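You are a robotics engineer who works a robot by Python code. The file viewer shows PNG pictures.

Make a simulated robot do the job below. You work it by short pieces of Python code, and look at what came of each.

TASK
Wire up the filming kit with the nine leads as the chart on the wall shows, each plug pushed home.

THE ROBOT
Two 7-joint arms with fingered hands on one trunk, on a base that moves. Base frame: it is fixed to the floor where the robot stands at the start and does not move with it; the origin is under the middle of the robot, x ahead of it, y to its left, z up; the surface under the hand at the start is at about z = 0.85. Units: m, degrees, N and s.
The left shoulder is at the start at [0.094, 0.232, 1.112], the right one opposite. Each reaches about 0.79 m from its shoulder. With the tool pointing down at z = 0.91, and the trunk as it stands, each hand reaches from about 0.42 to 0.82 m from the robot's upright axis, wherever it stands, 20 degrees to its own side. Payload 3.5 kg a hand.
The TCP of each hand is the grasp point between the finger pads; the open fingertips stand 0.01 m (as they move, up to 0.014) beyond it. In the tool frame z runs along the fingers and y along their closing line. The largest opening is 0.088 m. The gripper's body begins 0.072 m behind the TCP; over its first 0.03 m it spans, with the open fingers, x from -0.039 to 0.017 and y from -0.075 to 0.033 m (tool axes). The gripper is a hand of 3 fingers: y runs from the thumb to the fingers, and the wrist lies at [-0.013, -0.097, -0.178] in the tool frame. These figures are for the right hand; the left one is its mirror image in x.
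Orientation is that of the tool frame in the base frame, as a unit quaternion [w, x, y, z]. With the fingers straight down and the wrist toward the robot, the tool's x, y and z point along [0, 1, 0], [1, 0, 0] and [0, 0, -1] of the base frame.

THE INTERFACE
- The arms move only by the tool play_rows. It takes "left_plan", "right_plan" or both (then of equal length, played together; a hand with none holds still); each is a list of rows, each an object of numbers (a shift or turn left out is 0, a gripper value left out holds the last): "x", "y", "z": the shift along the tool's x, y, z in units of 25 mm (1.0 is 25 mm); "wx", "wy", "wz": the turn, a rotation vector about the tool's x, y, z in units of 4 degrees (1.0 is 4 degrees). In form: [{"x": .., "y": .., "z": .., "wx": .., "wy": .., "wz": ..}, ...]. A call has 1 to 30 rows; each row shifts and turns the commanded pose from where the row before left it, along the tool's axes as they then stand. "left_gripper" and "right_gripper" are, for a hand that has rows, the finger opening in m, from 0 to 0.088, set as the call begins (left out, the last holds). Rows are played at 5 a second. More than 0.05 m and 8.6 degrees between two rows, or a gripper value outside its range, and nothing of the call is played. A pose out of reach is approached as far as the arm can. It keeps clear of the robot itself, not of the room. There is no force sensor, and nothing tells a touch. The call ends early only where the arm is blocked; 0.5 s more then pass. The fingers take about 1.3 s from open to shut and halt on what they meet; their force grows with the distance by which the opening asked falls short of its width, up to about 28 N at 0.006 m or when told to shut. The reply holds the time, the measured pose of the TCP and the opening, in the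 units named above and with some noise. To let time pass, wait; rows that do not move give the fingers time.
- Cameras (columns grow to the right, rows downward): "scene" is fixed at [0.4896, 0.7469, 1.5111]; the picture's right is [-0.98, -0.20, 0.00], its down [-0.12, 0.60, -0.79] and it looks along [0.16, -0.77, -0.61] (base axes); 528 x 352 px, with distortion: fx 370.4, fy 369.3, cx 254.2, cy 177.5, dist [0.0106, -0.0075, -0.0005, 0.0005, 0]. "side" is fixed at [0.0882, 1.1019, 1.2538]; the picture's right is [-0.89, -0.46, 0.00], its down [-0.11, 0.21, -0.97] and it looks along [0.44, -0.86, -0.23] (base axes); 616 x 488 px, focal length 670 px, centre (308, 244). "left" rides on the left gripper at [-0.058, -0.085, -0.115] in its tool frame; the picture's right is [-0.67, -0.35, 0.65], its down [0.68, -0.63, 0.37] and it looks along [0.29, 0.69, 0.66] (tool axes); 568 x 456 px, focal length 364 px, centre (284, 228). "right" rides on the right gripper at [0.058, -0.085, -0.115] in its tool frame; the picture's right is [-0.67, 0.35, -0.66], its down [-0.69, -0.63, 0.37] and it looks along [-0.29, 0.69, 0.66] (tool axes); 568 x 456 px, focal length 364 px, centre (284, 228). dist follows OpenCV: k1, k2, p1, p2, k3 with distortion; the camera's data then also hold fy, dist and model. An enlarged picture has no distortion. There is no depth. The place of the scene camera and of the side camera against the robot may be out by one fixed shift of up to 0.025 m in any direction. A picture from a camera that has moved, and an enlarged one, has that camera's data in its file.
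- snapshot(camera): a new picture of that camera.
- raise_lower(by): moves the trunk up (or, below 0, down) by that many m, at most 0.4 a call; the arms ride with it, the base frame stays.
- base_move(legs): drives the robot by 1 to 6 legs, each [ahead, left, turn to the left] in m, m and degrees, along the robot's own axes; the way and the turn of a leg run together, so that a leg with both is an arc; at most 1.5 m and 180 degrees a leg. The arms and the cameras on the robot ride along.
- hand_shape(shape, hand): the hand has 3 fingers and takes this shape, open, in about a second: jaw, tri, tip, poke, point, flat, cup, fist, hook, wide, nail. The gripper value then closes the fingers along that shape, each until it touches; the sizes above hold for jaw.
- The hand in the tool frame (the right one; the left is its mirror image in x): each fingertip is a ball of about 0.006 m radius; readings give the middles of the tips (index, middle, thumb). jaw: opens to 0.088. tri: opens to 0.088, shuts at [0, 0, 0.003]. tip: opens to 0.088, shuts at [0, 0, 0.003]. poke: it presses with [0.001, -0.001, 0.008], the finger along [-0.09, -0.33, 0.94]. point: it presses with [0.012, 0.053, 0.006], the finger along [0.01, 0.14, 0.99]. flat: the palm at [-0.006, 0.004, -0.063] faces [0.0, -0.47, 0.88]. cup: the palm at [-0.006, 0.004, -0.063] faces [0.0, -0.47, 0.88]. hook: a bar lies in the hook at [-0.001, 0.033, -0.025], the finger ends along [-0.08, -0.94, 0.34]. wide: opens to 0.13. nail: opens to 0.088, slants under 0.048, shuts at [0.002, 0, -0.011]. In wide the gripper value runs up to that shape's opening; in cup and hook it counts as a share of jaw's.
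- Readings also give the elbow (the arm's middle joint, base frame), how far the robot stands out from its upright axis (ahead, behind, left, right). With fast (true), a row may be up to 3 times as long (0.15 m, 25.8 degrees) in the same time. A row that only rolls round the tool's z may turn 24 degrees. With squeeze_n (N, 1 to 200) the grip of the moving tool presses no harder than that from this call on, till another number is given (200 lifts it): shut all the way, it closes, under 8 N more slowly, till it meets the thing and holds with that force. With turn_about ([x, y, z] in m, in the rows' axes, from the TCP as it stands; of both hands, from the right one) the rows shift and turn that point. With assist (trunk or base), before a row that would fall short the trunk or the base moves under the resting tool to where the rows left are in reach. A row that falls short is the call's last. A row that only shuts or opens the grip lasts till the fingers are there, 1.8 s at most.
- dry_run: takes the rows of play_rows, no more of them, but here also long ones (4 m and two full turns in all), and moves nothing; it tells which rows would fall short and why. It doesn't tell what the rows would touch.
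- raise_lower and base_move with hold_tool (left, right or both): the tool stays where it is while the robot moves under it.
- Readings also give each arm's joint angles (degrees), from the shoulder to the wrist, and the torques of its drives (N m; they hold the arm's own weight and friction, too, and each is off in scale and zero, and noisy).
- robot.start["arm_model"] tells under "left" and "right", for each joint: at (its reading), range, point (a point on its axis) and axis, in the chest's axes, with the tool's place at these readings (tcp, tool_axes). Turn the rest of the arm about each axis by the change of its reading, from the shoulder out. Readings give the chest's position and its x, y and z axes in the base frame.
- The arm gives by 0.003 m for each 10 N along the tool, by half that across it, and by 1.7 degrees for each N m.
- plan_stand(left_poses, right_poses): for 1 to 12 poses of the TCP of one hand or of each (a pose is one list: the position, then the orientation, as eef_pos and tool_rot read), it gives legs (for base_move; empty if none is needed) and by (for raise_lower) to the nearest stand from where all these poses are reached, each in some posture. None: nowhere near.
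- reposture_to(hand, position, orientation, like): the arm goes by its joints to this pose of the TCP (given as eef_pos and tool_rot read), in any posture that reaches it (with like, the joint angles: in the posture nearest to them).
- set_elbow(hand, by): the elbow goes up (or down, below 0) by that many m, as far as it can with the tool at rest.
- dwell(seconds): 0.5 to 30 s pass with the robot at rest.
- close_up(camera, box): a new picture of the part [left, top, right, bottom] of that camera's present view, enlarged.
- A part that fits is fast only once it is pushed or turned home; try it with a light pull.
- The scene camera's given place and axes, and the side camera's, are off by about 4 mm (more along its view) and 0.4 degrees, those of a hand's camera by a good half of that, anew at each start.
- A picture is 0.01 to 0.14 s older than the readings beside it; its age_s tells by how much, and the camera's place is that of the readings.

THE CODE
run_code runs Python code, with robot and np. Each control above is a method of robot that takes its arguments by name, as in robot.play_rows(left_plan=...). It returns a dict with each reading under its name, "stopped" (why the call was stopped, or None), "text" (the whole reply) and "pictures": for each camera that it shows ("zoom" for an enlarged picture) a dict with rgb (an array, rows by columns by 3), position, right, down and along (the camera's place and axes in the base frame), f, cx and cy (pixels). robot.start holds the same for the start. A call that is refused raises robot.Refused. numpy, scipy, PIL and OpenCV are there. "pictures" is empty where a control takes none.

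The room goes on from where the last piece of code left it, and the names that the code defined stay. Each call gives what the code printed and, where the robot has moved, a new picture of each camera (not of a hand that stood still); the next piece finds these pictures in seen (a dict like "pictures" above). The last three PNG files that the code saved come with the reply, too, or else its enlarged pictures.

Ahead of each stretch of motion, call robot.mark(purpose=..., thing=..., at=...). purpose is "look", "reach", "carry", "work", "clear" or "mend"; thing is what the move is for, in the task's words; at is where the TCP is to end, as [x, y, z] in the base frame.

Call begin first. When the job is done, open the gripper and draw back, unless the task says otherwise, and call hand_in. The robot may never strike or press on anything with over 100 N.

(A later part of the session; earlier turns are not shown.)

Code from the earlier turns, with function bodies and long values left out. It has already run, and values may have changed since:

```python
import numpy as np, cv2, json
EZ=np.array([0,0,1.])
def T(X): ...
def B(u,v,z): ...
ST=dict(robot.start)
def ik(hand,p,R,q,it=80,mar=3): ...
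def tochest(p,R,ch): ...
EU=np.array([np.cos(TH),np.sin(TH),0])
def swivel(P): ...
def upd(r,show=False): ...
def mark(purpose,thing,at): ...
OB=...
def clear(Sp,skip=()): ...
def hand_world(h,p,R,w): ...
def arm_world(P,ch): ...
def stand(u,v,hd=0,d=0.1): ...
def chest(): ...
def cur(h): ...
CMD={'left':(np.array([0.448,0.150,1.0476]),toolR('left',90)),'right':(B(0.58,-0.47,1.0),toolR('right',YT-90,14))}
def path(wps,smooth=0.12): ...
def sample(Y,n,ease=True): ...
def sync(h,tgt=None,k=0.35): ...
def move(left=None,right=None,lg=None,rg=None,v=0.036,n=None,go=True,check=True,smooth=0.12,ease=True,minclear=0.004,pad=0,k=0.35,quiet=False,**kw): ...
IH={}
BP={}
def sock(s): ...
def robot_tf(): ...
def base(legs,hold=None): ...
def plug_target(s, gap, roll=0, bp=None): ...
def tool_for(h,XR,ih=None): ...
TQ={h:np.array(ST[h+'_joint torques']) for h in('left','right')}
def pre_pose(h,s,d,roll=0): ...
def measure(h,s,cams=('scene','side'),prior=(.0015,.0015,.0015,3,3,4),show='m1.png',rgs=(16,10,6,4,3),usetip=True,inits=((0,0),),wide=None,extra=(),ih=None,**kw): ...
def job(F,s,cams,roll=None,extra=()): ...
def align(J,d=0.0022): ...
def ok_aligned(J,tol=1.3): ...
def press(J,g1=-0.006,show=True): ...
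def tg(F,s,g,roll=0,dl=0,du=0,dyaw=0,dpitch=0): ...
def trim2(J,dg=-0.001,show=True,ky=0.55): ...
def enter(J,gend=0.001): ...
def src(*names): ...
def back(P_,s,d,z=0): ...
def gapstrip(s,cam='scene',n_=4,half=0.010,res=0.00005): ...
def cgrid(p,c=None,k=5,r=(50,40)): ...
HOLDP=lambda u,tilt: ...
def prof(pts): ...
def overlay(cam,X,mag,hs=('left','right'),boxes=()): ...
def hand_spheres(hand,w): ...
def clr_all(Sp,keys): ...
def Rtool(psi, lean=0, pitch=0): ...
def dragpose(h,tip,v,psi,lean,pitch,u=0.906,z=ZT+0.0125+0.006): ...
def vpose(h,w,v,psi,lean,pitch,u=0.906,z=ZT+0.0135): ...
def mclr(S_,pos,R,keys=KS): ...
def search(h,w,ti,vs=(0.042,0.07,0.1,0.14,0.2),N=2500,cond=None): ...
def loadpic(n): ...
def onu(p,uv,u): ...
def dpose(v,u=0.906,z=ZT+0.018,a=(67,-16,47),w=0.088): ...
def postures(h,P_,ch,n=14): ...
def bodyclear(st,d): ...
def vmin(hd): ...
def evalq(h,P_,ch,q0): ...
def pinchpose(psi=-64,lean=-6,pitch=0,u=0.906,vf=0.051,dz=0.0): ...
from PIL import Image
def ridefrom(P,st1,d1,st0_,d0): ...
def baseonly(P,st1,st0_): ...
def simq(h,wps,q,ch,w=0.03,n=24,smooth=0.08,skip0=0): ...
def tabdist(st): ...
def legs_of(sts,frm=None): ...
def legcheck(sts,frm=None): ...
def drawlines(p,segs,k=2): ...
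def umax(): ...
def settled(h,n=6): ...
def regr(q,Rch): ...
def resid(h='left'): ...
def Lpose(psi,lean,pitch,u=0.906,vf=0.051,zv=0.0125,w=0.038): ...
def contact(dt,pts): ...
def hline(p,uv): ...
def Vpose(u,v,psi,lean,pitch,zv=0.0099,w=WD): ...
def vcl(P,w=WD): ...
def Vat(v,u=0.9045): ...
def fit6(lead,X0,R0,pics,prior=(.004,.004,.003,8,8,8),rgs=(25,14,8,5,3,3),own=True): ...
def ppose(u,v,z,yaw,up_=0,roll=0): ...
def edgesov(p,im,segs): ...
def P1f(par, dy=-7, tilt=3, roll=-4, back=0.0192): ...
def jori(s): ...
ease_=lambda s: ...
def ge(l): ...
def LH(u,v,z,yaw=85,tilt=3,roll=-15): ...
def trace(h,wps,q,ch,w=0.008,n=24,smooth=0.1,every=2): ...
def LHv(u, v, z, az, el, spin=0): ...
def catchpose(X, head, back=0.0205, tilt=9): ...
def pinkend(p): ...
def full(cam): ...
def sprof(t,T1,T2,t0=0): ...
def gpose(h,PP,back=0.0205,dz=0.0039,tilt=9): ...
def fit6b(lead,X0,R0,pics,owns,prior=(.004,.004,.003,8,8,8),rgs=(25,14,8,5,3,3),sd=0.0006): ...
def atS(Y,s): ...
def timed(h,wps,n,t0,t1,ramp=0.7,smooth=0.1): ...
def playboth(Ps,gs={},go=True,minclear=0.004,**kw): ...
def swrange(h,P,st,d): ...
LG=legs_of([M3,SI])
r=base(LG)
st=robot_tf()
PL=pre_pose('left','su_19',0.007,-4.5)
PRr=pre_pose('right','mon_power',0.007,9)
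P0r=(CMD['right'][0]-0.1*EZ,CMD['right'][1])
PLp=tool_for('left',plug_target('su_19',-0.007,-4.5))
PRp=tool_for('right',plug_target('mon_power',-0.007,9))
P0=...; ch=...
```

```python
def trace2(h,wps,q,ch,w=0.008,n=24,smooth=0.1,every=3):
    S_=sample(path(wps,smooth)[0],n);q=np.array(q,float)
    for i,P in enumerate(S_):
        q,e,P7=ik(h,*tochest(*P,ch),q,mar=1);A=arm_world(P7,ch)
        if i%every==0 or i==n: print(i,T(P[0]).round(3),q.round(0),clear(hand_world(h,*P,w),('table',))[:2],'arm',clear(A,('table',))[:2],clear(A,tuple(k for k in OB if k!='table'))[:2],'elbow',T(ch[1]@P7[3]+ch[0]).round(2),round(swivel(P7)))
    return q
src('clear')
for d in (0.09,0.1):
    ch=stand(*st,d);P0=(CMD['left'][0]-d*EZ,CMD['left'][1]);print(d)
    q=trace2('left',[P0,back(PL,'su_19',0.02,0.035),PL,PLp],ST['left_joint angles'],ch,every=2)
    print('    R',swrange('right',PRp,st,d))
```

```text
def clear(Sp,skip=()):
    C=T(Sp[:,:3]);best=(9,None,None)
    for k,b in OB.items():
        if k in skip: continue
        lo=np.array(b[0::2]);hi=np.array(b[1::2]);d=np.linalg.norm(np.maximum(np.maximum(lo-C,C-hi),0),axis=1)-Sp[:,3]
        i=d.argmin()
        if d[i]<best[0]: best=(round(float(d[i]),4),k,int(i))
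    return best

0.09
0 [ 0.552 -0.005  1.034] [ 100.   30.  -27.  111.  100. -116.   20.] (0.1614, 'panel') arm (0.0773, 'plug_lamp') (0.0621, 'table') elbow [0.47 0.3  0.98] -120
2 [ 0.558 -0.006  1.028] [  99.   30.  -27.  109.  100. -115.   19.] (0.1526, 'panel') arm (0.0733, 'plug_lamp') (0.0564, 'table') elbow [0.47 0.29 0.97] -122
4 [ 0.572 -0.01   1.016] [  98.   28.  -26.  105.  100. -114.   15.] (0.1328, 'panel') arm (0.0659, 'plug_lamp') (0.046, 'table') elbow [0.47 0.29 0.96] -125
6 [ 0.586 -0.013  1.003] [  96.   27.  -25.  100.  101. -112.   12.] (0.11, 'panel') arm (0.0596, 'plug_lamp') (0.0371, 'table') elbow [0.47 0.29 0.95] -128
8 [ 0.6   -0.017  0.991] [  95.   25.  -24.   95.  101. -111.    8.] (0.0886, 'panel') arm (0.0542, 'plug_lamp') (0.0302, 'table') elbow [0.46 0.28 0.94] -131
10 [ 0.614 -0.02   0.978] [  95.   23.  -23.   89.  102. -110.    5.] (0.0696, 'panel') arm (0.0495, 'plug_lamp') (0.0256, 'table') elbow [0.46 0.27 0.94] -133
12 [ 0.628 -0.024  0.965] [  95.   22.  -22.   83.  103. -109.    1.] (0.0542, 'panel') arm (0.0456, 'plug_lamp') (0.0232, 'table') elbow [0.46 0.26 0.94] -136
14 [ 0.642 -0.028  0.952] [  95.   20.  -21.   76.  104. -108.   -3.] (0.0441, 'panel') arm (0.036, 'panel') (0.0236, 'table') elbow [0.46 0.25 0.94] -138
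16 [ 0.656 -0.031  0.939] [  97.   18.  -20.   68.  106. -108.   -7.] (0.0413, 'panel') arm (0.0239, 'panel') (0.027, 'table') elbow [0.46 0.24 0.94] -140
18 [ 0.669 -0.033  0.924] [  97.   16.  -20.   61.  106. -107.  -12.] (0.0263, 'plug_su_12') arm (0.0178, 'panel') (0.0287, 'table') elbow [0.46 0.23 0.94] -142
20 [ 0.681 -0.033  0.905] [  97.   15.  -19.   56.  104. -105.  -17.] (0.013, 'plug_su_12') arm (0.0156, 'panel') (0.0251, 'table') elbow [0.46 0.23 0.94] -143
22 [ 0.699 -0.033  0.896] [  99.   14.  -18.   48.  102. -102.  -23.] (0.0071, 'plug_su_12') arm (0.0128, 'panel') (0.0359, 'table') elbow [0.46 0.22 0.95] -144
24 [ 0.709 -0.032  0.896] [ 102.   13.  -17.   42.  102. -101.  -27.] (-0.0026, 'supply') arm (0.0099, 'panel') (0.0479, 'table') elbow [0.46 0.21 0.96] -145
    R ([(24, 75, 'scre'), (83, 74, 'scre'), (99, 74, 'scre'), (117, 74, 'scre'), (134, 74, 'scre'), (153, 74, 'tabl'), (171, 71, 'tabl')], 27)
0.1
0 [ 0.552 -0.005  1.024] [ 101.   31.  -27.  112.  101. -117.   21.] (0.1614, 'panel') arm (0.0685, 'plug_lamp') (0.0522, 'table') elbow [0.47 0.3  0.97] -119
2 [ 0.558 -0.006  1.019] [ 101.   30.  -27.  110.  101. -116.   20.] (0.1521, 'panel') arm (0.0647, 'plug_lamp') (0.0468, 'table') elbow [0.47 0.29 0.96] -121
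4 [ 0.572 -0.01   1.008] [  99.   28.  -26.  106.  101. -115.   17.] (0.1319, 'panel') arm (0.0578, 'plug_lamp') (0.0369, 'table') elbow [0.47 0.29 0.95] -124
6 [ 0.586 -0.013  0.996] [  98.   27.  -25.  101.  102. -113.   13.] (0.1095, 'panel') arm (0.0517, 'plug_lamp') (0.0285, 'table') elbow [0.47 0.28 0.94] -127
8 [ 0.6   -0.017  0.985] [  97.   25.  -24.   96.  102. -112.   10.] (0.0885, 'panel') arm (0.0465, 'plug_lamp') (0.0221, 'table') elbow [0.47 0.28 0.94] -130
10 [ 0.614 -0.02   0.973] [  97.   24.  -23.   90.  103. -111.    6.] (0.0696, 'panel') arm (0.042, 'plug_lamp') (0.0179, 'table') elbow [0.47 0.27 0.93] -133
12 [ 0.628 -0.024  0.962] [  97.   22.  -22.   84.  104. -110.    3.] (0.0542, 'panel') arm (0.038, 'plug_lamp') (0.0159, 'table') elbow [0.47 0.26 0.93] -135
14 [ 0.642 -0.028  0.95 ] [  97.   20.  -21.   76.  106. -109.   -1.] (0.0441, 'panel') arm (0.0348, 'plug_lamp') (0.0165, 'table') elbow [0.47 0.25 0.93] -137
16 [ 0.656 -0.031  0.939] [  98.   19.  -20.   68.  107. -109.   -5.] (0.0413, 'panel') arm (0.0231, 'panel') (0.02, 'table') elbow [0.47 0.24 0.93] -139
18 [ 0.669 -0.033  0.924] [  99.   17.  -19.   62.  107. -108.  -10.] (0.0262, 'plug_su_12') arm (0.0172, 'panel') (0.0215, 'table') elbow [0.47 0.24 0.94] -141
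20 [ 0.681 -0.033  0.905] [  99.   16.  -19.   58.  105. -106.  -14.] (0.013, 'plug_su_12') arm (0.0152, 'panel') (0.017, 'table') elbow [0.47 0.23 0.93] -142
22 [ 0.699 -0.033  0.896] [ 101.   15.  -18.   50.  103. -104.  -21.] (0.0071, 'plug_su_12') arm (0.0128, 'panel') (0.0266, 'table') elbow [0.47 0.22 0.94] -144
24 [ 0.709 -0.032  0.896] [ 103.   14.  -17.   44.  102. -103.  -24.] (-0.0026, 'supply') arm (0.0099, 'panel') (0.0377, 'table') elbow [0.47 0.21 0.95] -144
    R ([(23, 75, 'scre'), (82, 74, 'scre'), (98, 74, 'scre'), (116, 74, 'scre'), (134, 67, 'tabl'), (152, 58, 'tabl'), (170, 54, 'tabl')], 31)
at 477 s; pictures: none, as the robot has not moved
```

```python
mark('carry','pink lead to SUPPLY 19V and MONITOR POWER',CMD['left'][0]-0.095*EZ)
r=upd(robot.raise_lower(by=-0.095));TRD=0.095
for h in('left','right'):
    sync(h);q=np.array(ST[h+'_joint angles']);ch=chest();q_,e,P7=ik(h,*tochest(*CMD[h],ch),q,mar=1)
    print(h,T(cur(h)[0]).round(3),ST[h+'_width'],ST[h+'_joint angles'],T(ST[h+'_elbow']).round(3),swivel(P7))
print(r['stopped'],chest()[0],stand(*robot_tf(),0.095)[0])
ch=chest()
PL=pre_pose('left','su_19',0.007,-4.5)
q=trace2('left',[CMD['left'],back(PL,'su_19',0.02,0.035),PL,PLp],ST['left_joint angles'],ch,every=2)
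```

```text
left [ 0.549 -0.006  1.031] 0.0076 [113.7, 47.5, -47.5, 112.9, 100.4, -89.4, 17.1] [0.446 0.355 1.057] -93.98733088310375
right [ 0.549 -0.264  1.032] 0.0066 [47.7, 103.3, 5.3, 109.8, 146.0, -73.2, -47.6] [ 0.218 -0.49   1.056] 103.70211547975947
None [0.0973 0.0501 0.9873] [0.0999 0.0519 0.9855]
0 [ 0.549 -0.006  1.031] [113.  47. -48. 112. 100. -89.  17.] (0.1653, 'panel') arm (0.1477, 'panel') (0.1036, 'table') elbow [0.45 0.35 1.06] -94
2 [ 0.555 -0.007  1.025] [112.  47. -47. 111. 101. -88.  15.] (0.1561, 'panel') arm (0.1433, 'panel') (0.1014, 'table') elbow [0.45 0.35 1.05] -95
4 [ 0.569 -0.011  1.013] [110.  45. -47. 106. 102. -87.  11.] (0.1359, 'panel') arm (0.1266, 'panel') (0.0971, 'table') elbow [0.45 0.35 1.04] -98
6 [ 0.584 -0.014  1.001] [109.  43. -47. 101. 104. -85.   7.] (0.1128, 'panel') arm (0.1063, 'panel') (0.0931, 'table') elbow [0.46 0.34 1.03] -101
8 [ 0.598 -0.017  0.989] [107.  42. -47.  96. 107. -85.   3.] (0.091, 'panel') arm (0.0861, 'panel') (0.0895, 'table') elbow [0.46 0.34 1.02] -103
10 [ 0.612 -0.021  0.976] [106.  39. -46.  90. 110. -84.  -1.] (0.0715, 'panel') arm (0.066, 'panel') (0.0858, 'table') elbow [0.46 0.33 1.01] -105
12 [ 0.627 -0.024  0.964] [105.  37. -46.  84. 113. -85.  -5.] (0.0555, 'panel') arm (0.0473, 'panel') (0.082, 'table') elbow [0.46 0.32 1.  ] -108
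14 [ 0.641 -0.028  0.952] [105.  34. -46.  76. 116. -85. -10.] (0.0448, 'panel') arm (0.03, 'panel') (0.0789, 'table') elbow [0.47 0.3  1.  ] -110
16 [ 0.656 -0.031  0.939] [105.  31. -45.  68. 120. -87. -14.] (0.0415, 'panel') arm (0.0161, 'panel') (0.0769, 'table') elbow [0.47 0.29 0.99] -112
18 [ 0.669 -0.033  0.924] [105.  28. -45.  61. 121. -88. -18.] (0.0264, 'plug_su_12') arm (0.0094, 'panel') (0.0723, 'table') elbow [0.47 0.27 0.99] -114
20 [ 0.681 -0.033  0.905] [104.  27. -44.  57. 121. -87. -22.] (0.0131, 'plug_su_12') arm (0.0047, 'panel') (0.0645, 'table') elbow [0.47 0.27 0.98] -115
22 [ 0.699 -0.033  0.896] [105.  24. -44.  48. 121. -88. -28.] (0.0071, 'plug_su_12') arm (0.0003, 'panel') (0.0671, 'table') elbow [0.47 0.25 0.98] -116
24 [ 0.709 -0.032  0.896] [107.  22. -43.  42. 122. -89. -31.] (-0.0026, 'supply') arm (-0.0008, 'panel') (0.0733, 'table') elbow [0.47 0.24 0.99] -117
at 479 s; pictures: scene, right, left, side
```

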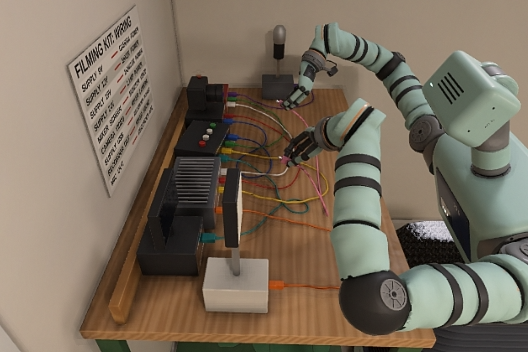

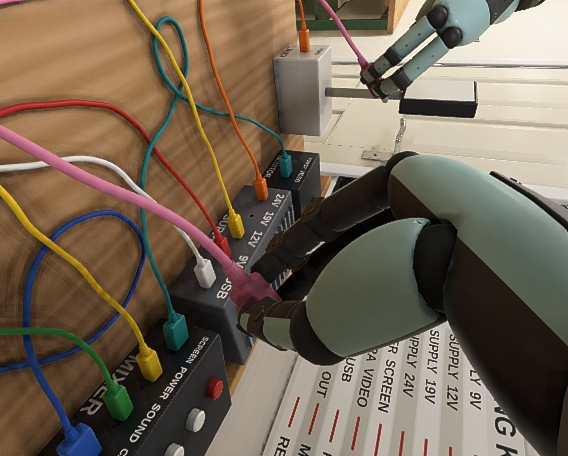

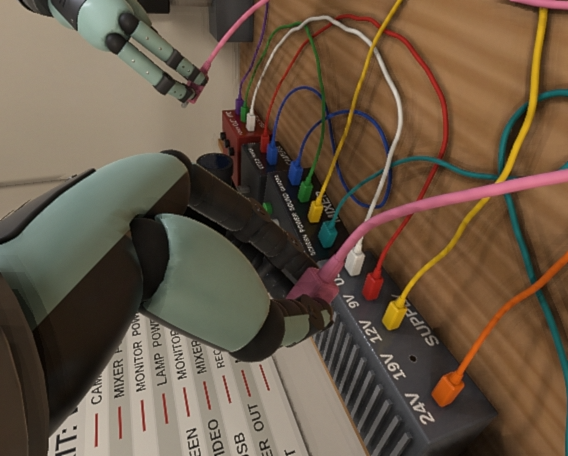

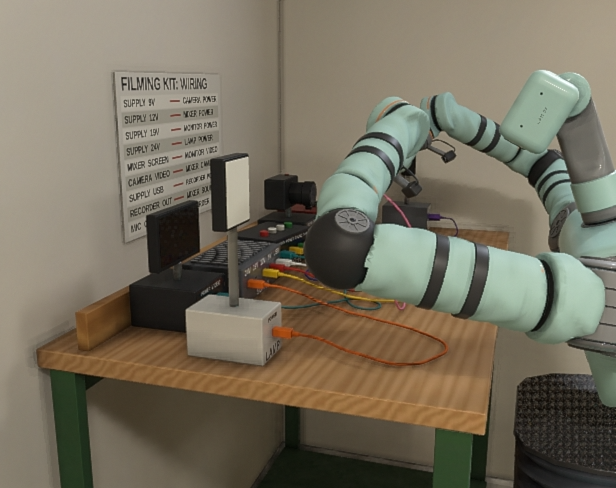

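```python
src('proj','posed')
def campose(h,P):
    sg=-1 if h=='left' else 1
    pos=P[0]+P[1]@np.array([0.058*sg,-0.085,-0.115])
    ax={'left':([-0.67,-0.35,0.65],[0.68,-0.63,0.37],[0.29,0.69,0.66]),'right':([-0.67,0.35,-0.66],[-0.69,-0.63,0.37],[-0.29,0.69,0.66])}[h]
    return pos,[P[1]@np.array(a) for a in ax]
def pxin(h,P,X):
    pos,(r_,d_,a_)=campose(h,P);v=X-pos;return np.round([284+364*v@r_/(v@a_),228+364*v@d_/(v@a_)]),round(float(np.linalg.norm(v)),3),T(pos).round(3)
print(pxin('right',CMD['right'],sock('su_19')))
Rr=PRr[1]
for p in[(0.60,-0.20,0.97),(0.62,-0.2,0.96),(0.58,-0.19,0.98),(0.6,-0.22,0.95),(0.62,-0.19,0.99)]:
    print(p,pxin('right',(B(*p),Rr),sock('su_19')),pxin('right',(B(*p),CMD['right'][1]),sock('su_19'))[0])
mark('carry','pink plug to SUPPLY 19V (elbow under the lamp panel)',CMD['left'][0])
r=upd(robot.set_elbow(hand='left',by=-0.085))
h='left';sync(h,CMD[h]);q=np.array(ST[h+'_joint angles']);ch=chest();q_,e,P7=ik(h,*tochest(*CMD[h],ch),q,mar=1)
print(h,T(cur(h)[0]).round(3),ST[h+'_width'],ST[h+'_joint angles'],T(ST[h+'_elbow']).round(3),swivel(P7))
q=trace2('left',[CMD['left'],back(PL,'su_19',0.02,0.035),PL,PLp],ST['left_joint angles'],ch,every=2)
```

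```text
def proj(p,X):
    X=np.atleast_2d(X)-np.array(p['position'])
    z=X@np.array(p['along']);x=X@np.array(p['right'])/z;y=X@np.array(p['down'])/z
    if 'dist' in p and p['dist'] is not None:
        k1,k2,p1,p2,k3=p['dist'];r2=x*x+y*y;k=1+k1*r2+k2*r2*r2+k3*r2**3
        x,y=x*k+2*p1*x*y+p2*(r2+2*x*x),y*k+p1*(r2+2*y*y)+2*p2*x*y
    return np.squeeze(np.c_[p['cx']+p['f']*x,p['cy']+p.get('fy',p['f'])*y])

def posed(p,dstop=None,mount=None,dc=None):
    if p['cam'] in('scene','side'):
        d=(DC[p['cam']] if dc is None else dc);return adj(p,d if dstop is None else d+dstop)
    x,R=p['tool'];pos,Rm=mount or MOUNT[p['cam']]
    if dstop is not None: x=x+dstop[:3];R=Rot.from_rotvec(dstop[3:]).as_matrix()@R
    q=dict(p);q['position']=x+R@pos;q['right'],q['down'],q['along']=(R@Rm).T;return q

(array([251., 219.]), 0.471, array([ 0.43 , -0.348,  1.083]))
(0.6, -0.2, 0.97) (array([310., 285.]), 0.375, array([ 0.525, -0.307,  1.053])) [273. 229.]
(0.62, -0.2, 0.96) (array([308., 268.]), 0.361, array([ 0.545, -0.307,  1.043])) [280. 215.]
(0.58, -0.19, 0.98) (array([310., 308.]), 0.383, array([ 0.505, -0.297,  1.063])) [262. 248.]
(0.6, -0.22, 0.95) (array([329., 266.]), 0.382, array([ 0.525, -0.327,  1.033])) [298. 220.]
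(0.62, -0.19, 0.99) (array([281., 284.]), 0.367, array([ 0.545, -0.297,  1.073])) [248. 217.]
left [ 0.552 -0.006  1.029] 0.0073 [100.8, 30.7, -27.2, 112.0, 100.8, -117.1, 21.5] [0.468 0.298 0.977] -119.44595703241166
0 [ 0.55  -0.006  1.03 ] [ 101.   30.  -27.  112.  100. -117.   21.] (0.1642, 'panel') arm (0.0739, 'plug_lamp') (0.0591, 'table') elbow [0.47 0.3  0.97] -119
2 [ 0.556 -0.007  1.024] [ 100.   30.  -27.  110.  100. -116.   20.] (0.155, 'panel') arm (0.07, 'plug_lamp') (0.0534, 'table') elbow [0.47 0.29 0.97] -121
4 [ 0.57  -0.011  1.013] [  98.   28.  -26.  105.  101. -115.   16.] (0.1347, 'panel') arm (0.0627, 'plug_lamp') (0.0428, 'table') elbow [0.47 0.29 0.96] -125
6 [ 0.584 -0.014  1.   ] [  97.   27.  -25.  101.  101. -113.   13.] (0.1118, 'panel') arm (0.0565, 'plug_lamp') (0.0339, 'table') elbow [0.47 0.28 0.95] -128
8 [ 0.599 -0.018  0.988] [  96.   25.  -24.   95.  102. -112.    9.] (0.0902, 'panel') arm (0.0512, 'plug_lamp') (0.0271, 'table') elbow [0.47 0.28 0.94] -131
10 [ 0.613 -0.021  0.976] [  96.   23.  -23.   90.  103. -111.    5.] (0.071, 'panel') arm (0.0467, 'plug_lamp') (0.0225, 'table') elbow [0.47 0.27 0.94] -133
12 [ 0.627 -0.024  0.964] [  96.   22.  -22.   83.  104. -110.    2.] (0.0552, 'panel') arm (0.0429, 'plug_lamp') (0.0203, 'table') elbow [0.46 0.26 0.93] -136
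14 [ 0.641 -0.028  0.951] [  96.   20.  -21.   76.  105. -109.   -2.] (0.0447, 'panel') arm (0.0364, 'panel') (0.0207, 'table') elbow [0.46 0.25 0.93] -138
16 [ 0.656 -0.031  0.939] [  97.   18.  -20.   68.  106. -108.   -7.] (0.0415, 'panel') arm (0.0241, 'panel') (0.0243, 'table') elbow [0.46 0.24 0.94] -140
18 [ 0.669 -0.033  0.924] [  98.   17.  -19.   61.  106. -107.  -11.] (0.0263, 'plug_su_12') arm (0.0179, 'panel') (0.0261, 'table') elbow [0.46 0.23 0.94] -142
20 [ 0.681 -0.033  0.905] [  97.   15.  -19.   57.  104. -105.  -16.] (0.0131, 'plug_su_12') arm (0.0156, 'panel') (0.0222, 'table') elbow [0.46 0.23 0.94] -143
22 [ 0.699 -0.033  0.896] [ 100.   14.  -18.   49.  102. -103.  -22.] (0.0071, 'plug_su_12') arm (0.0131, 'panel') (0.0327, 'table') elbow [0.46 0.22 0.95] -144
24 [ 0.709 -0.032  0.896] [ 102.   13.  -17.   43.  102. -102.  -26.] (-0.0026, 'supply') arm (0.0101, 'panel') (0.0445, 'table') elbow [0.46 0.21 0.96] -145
at 480 s; pictures: scene, side
```

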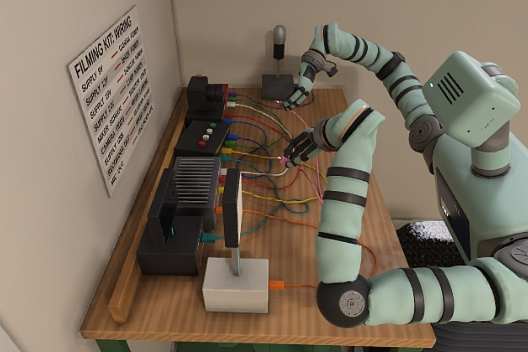

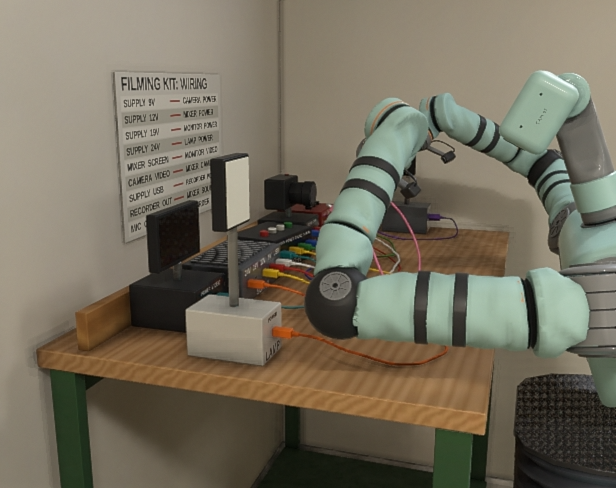

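```python
RW=(B(0.63,-0.185,0.985),CMD['right'][1]);print(pxin('right',RW,sock('su_19')),pxin('right',RW,sock('su_19')-0.035*EU))
A1=back(PL,'su_19',0.018,0.022)
mark('carry','pink plug to SUPPLY 19V',A1[0])
n=11
Ps={'left':timed('left',[A1],n,0,2.2),'right':timed('right',[RW],n,0,2.2)}
r=playboth(Ps,go=True)
for h in('left','right'):
    q=np.array(ST[h+'_joint angles']);ch=chest();q_,e,P7=ik(h,*tochest(*CMD[h],ch),q,mar=1);print(h,swivel(P7),clear(arm_world(P7,ch)))
q=trace2('left',[CMD['left'],PL,PLp],ST['left_joint angles'],ch,every=4)
```

```text
(array([249., 212.]), 0.349, array([ 0.511, -0.269,  1.035])) (array([243., 181.]), 0.329, array([ 0.511, -0.269,  1.035]))
left: hand (0.022, 'plug_su_12', 0, 10) arm (0.0134, 'table', 5, 6) joint margin (33, 4, 0) ikerr 0.0001 end [  97.   17.  -19.   62.  106. -107.  -11.] sw -142 steps [4.314 0.022]
right: hand (0.0963, 'plug_su_usb', 12, 10) arm (0.078, 'table', 3, 10) joint margin (18, 5, 0) ikerr 0.0001 end [ 80.  79. -27. 106. 121. -76. -34.] sw 111 steps [0.    0.016]
between arms (0.097, 10) hands apart [0.26, 0.24, 0.21, 0.19, 0.17, 0.17]
['every row is in reach']
left reading minus command mm [ 2.1  1.7 -0.3] deg 0.13 w 0.0073 force [-0.5  0.1  5.2]
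right reading minus command mm [ 1.1  0.6 -2.2] deg 0.22 w 0.0074 force [ 1.3 -1.2 -0.2]
left [97.1, 17.2, -19.8, 62.4, 106.2, -106.8, -10.8] elbow [0.463 0.236 0.94 ]
right [79.2, 78.0, -24.8, 106.6, 120.6, -77.8, -32.6] elbow [ 0.335 -0.449  0.993]
left -141.09253967606224 (0.0179, 'panel', 11)
right 112.10243938565559 (0.0744, 'table', 3)
0 [ 0.667 -0.034  0.918] [  97.   17.  -20.   62.  106. -107.  -11.] (0.0218, 'plug_su_12') arm (0.0179, 'panel') (0.0213, 'table') elbow [0.46 0.24 0.94] -141
4 [ 0.672 -0.034  0.913] [  97.   17.  -20.   61.  105. -106.  -13.] (0.0177, 'plug_su_12') arm (0.0168, 'panel') (0.0206, 'table') elbow [0.46 0.23 0.93] -141
8 [ 0.678 -0.033  0.905] [  97.   16.  -19.   58.  105. -105.  -15.] (0.0132, 'plug_su_12') arm (0.0158, 'panel') (0.0199, 'table') elbow [0.46 0.23 0.93] -142
12 [ 0.684 -0.033  0.899] [  97.   16.  -19.   56.  104. -104.  -17.] (0.0094, 'plug_su_12') arm (0.0157, 'panel') (0.0205, 'table') elbow [0.46 0.23 0.93] -143
16 [ 0.693 -0.033  0.896] [  98.   15.  -19.   52.  103. -104.  -20.] (0.0068, 'plug_su_12') arm (0.0153, 'panel') (0.0263, 'table') elbow [0.46 0.22 0.94] -143
20 [ 0.702 -0.033  0.896] [ 100.   14.  -18.   47.  103. -103.  -23.] (0.0041, 'supply') arm (0.0118, 'panel') (0.036, 'table') elbow [0.46 0.22 0.95] -144
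24 [ 0.709 -0.032  0.896] [ 102.   14.  -18.   43.  102. -102.  -26.] (-0.0026, 'supply') arm (0.0099, 'panel') (0.0444, 'table') elbow [0.46 0.21 0.96] -144
at 483 s; pictures: scene, right, left, side
```

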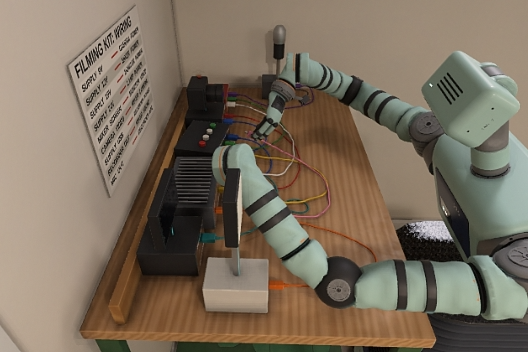

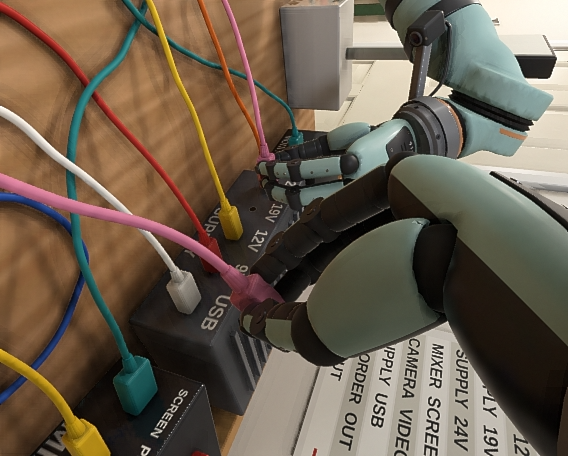

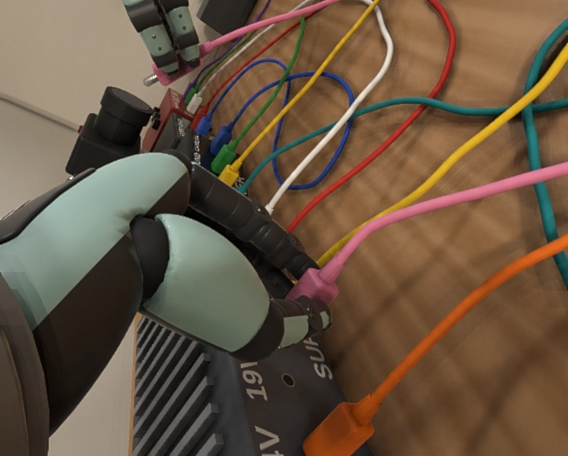

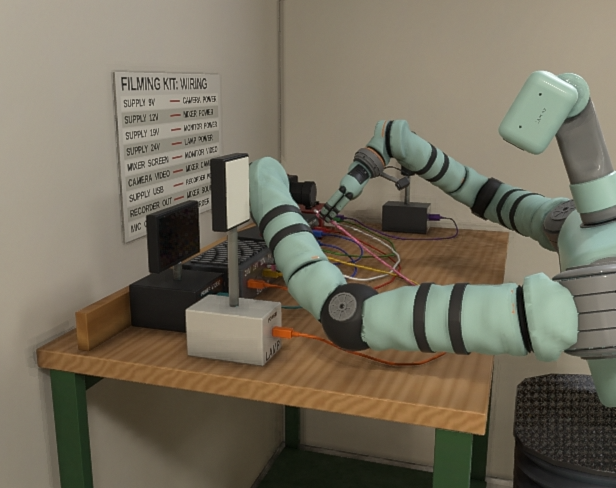

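```python
F=measure('left','su_19',cams=('right','side'),prior=(.002,.002,.002,4,4,5),inits=((0,0),(5,0),(-5,0)),show='m1.png')
print(F['bp']['supply'],BP['supply'])
print(F['ih'],IH['left'])
```

```text
left left:49pts med0.35; right:16pts med0.45; side:25pts med0.57; left/su:7f rms0.14; right/su:6f rms0.20; side/su:3f rms0.19
  in hand: front mm [19.8  2.8 -3. ] roll/pitch-down/yaw [ 4.4 -0.9  2.6] maxprior 0.8 los -2.6 score 75 [75, 73, 72]
  tip vs su_19: depth -21.66 left -1.46 up 22.97 mm | yaw -2.1 pitch-up 0.5 roll -3.0 | sd [0.14 0.43 0.28 0.7  0.51 1.09]
Traceback (most recent call last):
  File "code381", line 2, in <module>
    print(F['bp']['supply'],BP['supply'])
          ~~~~~~~^^^^^^^^^^
KeyError: 'supply'
at 483 s; pictures: m1.png
```

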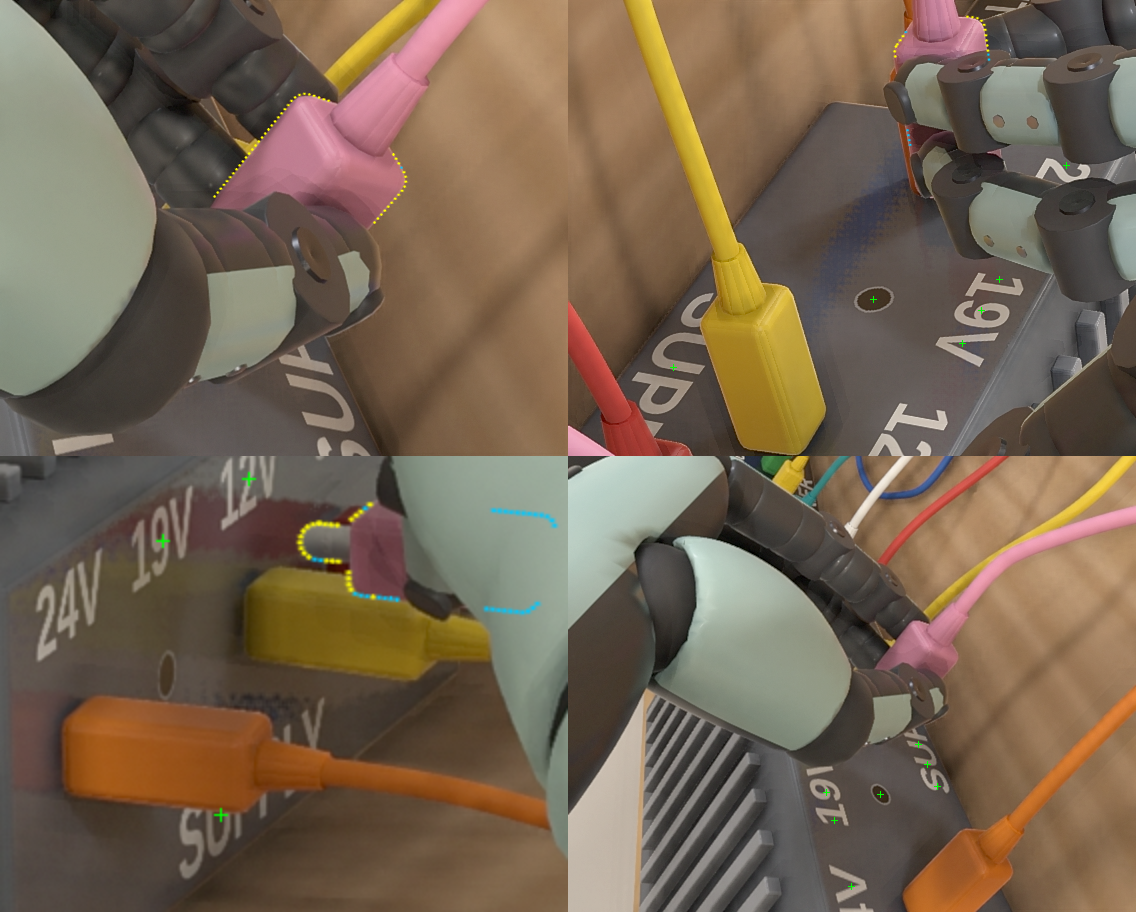

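```python
IH['left']=F['ih']
P1=tg(F,'su_19',0.0095+0.0045,-4.5)
mark('carry','pink plug to SUPPLY 19V',P1[0])
r=move(left=[back(P1,'su_19',0.006,0.003),P1],n=6,minclear=0.003)
TQ['left']=np.array(ST['left_joint torques'])
F=measure('left','su_19',cams=('right','side'),prior=(.001,.001,.001,2,2,3),show='m1.png')
print(F['bp']['su'],BP['su'])
```

```text
left: hand (0.0077, 'plug_su_12', 14, 6) arm (0.0106, 'table', 5, 4) joint margin (39, 2, 4) ikerr 0.0001 end [  95.   16.  -19.   58.  102. -102.  -16.] sw -143
6 rows; ['every row is in reach']
left at [ 0.6867 -0.0335  0.8949] err mm [ 2.1 -0.8 -0.3] deg 0.19 w 0.0073 q [95.6, 16.1, -18.9, 58.6, 102.7, -102.7, -15.3] elbow [0.4581 0.2363 0.9263]
left left:44pts med0.33; right:19pts med0.59; side:25pts med0.71; left/su:3f rms0.19; right/su:1f rms0.22; side/su:4f rms0.21
  in hand: front mm [19.4  3.  -3.2] roll/pitch-down/yaw [ 4.9 -0.2  3.3] maxprior 0.9 los -2.3 score 70 
  tip vs su_19: depth -5.38 left 0.21 up -0.60 mm | yaw 0.6 pitch-up -0.9 roll -3.8 | sd [0.19 0.44 0.29 0.77 0.47 1.05]
[ 0.7222 -0.0683  0.8913  1.4008] [ 0.7225 -0.0688  0.891   1.7738]
at 484 s; pictures: scene, left, side, m1.png
```

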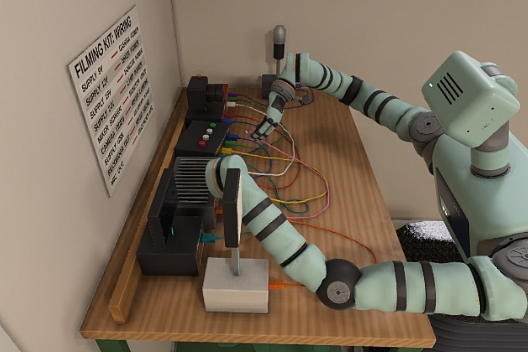

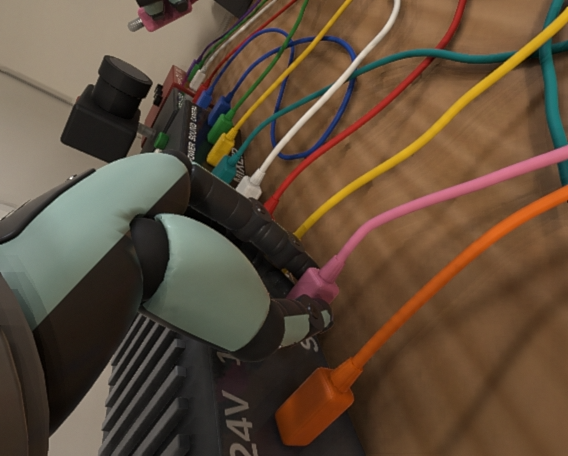

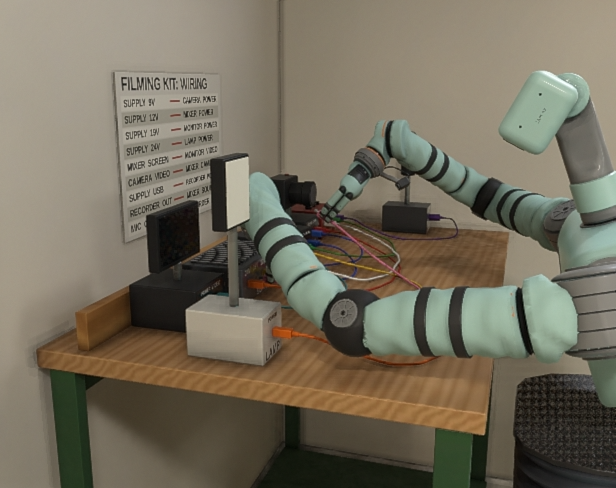

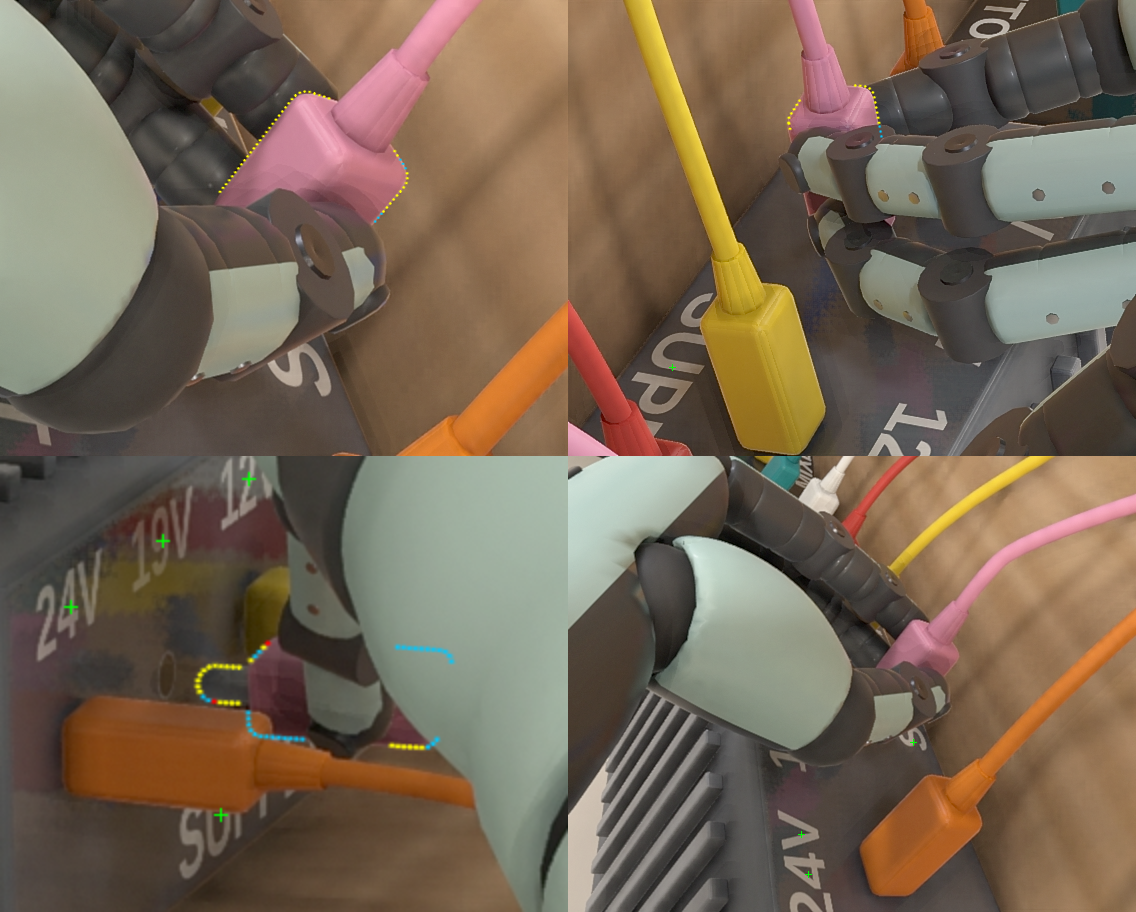

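```python
J=[job(F,'su_19',('right','side'))]
mark('work','pink plug into SUPPLY 19V',tg(F,'su_19',0,J[0]['roll'])[0])
align(J)
if ok_aligned(J): enter(J)
```

```text
left reading minus command mm [ 2.1  1.  -0.6] deg 0.17 w 0.0073 force [-0.6  0.4  0.4]
left left:40pts med0.32; right:18pts med0.54; side:25pts med0.44; left/su:2f rms0.05; side/su:3f rms0.26
  in hand: front mm [19.4  3.  -3.2] roll/pitch-down/yaw [ 4.7 -0.2  3.4] maxprior 0.8 los -2.1 score 69 
  tip vs su_19: depth -2.39 left 0.64 up 0.05 mm | yaw 0.1 pitch-up 0.0 roll -4.1 | sd [0.3  0.49 0.33 0.72 0.48 0.97]
  box [ 0.7224 -0.0679  0.8912  1.5076]
left reading minus command mm [ 0.1 -1.3 -0.2] deg 0.17 w 0.0073 force [6.9 1.2 0.2]
left left:42pts med0.43; right:15pts med0.88; side:17pts med0.91; left/su:2f rms0.14; right/su:2f rms0.37; side/su:3f rms0.32
  in hand: front mm [17.5  3.9 -3.4] roll/pitch-down/yaw [ 3.7 -0.   8. ] maxprior 1.1 los -2.3 score 51 
  tip vs su_19: depth 4.20 left -0.30 up -0.25 mm | yaw 4.5 pitch-up -0.8 roll -4.8 | sd [0.2  0.48 0.38 0.87 0.64 1.26]
  box [ 0.7223 -0.0682  0.8915  1.4077]
at 486 s; pictures: scene, left, side, b1.png
```

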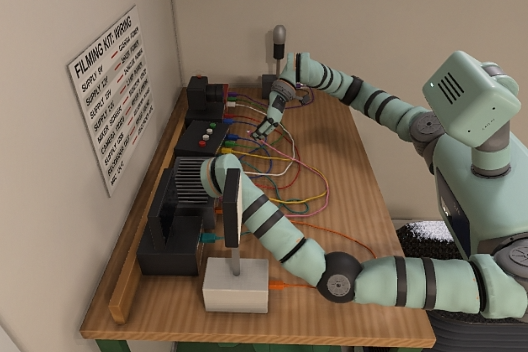

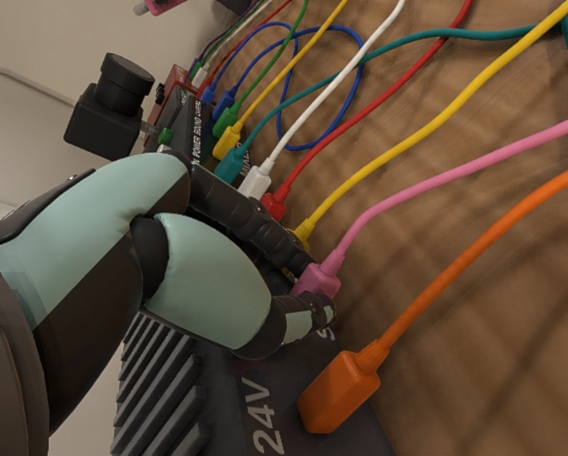

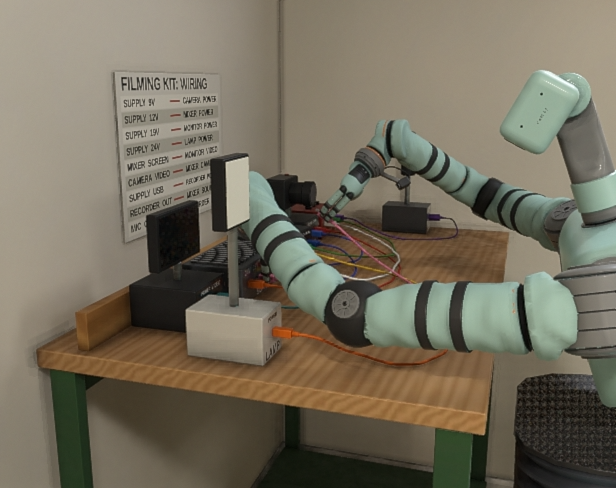

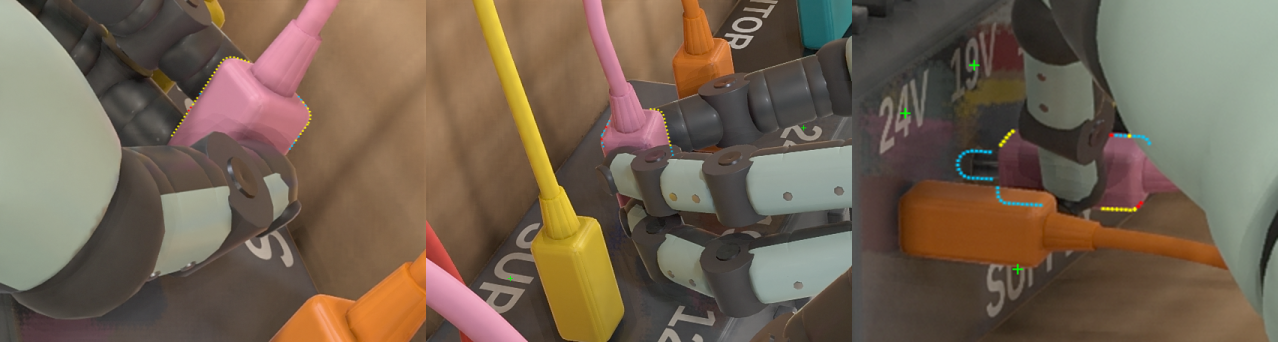

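```python
press(J,-0.006)
h='left';q=np.array(ST[h+'_joint angles']);ch=chest();q_,e,P7=ik(h,*tochest(*cur(h),ch),q,mar=1);print(h,q,swivel(P7),clear(arm_world(P7,ch)))
```

```text
left reading minus command mm [-3.  -1.9  1.2] deg 0.19 w 0.007 force [14.4  2.4 -0.5]
left left:45pts med0.26; right:18pts med0.51; side:17pts med0.27; left/su:3f rms0.19; right/su:1f rms0.19; side/su:3f rms0.29
  in hand: front mm [13.2  3.5 -4.6] roll/pitch-down/yaw [4.4 1.9 9.7] maxprior 0.8 los -2.8 score 62 
  tip vs su_19: depth 4.80 left 0.50 up -0.04 mm | yaw 5.9 pitch-up -2.9 roll -3.9 | sd [0.18 0.19 0.19 0.48 0.36 1.13]
  box [ 0.7224 -0.068   0.8912  1.5104]
left [  99.3   14.7  -17.8   48.9  102.1 -101.2  -22.6] -144.18773163982237 (0.0125, 'panel', 10)
at 487 s; pictures: scene, left, side, b1.png
```

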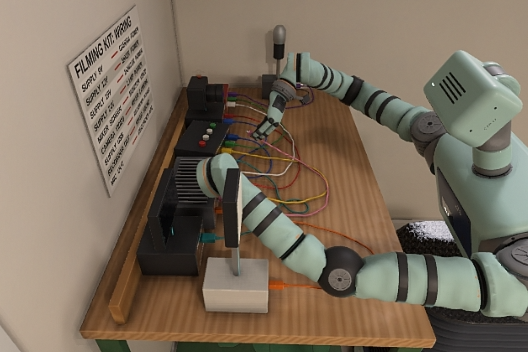

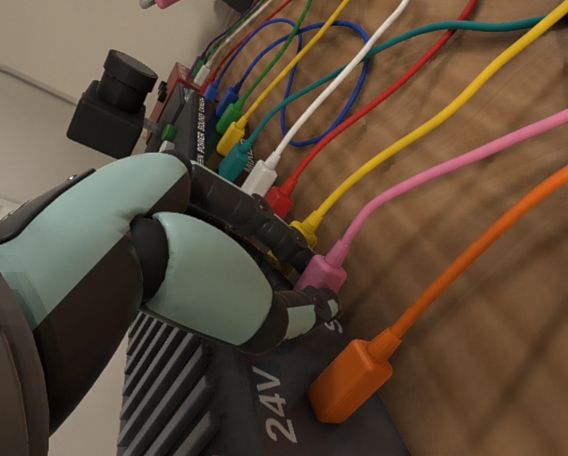

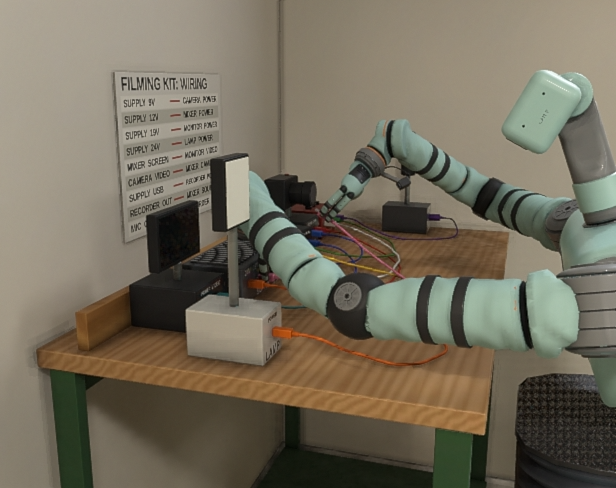

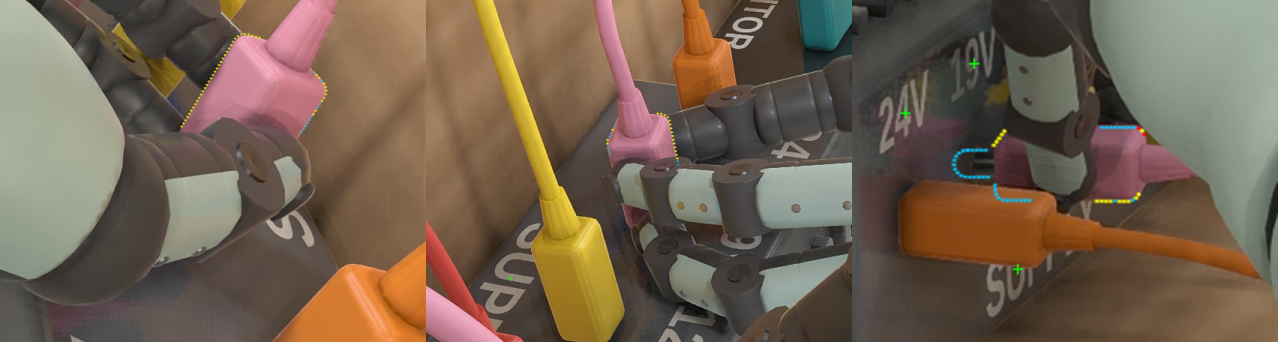

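```python
trim2(J,-0.0005)
```

```text
left to [-0.0065  0.0027 -0.0013 -3.2441] shift [ 0.4  2.7 -1.3]
left reading minus command mm [ 0.1 -0.6  1. ] deg 0.39 w 0.007 force [ 9.   1.9 -2.1]
left left:45pts med0.27; right:16pts med0.71; side:18pts med0.49; left/su:3f rms0.20; right/su:1f rms0.20; side/su:2f rms0.31
  in hand: front mm [14.8  2.  -3.6] roll/pitch-down/yaw [ 3.6 -0.   4.8] maxprior 0.8 los -1.3 score 59 
  tip vs su_19: depth 9.53 left -0.20 up -0.01 mm | yaw -1.8 pitch-up -0.2 roll -5.2 | sd [0.2  0.24 0.21 0.58 0.43 1.22]
  box [ 0.7226 -0.0676  0.8914  1.4514]
at 488 s; pictures: scene, left, side, b1.png
```

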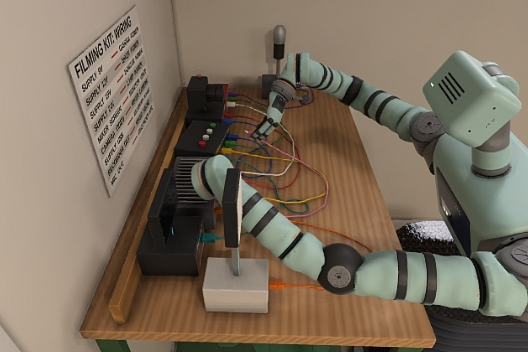

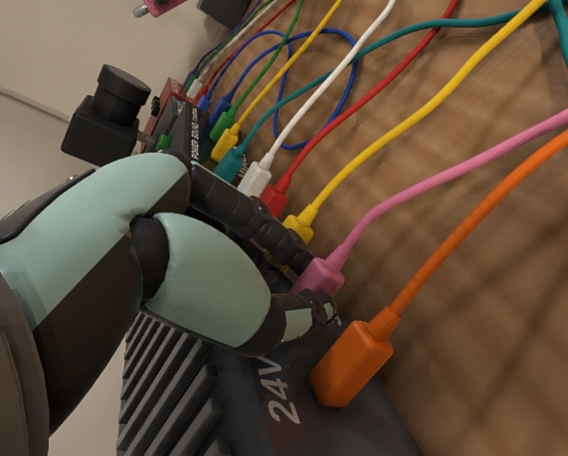

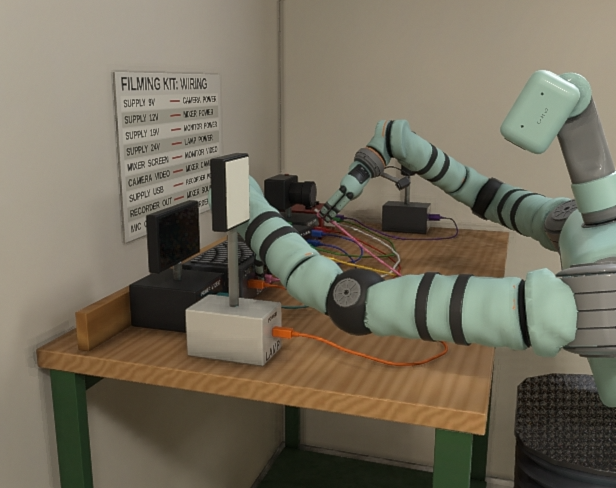

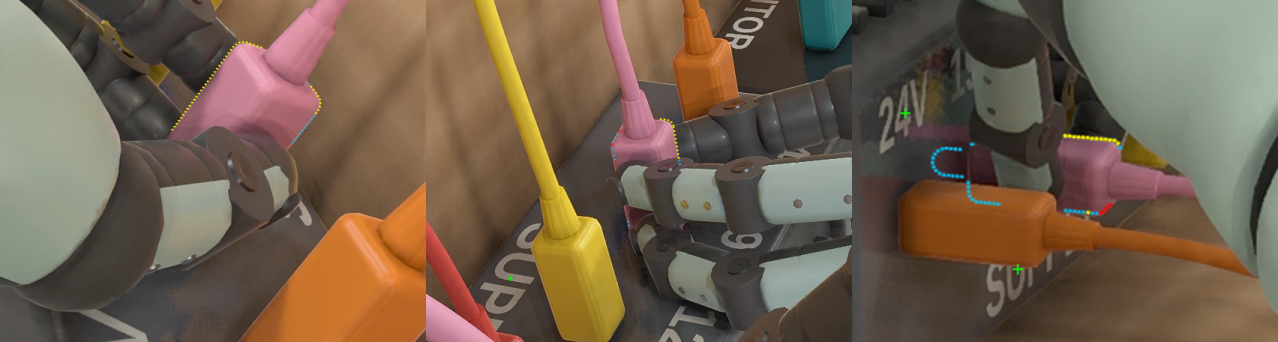

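```python
trim2(J,-0.002,ky=0.3)
im=gapstrip('su_19','side');Image.fromarray(im).save('g1.png')
```

```text
left to [-0.0085  0.0028 -0.0014 -2.7057] shift [ 2.  -0.1 -0.1]
left reading minus command mm [-1.9 -1.2  0.6] deg 0.27 w 0.0078 force [12.1  3.3  0.3]
left left:44pts med0.27; right:15pts med0.73; side:23pts med0.73; left/su:3f rms0.17; right/su:1f rms0.36; side/su:2f rms0.34
  in hand: front mm [14.5  2.3 -3.8] roll/pitch-down/yaw [2.2 0.6 5.2] maxprior 1.0 los -1.2 score 66 
  tip vs su_19: depth 9.63 left -0.17 up -0.08 mm | yaw -1.1 pitch-up -1.0 roll -6.5 | sd [0.19 0.23 0.21 0.57 0.42 1.22]
  box [ 0.7224 -0.0679  0.8912  1.366 ]
at 489 s; pictures: scene, side, b1.png, g1.png
```

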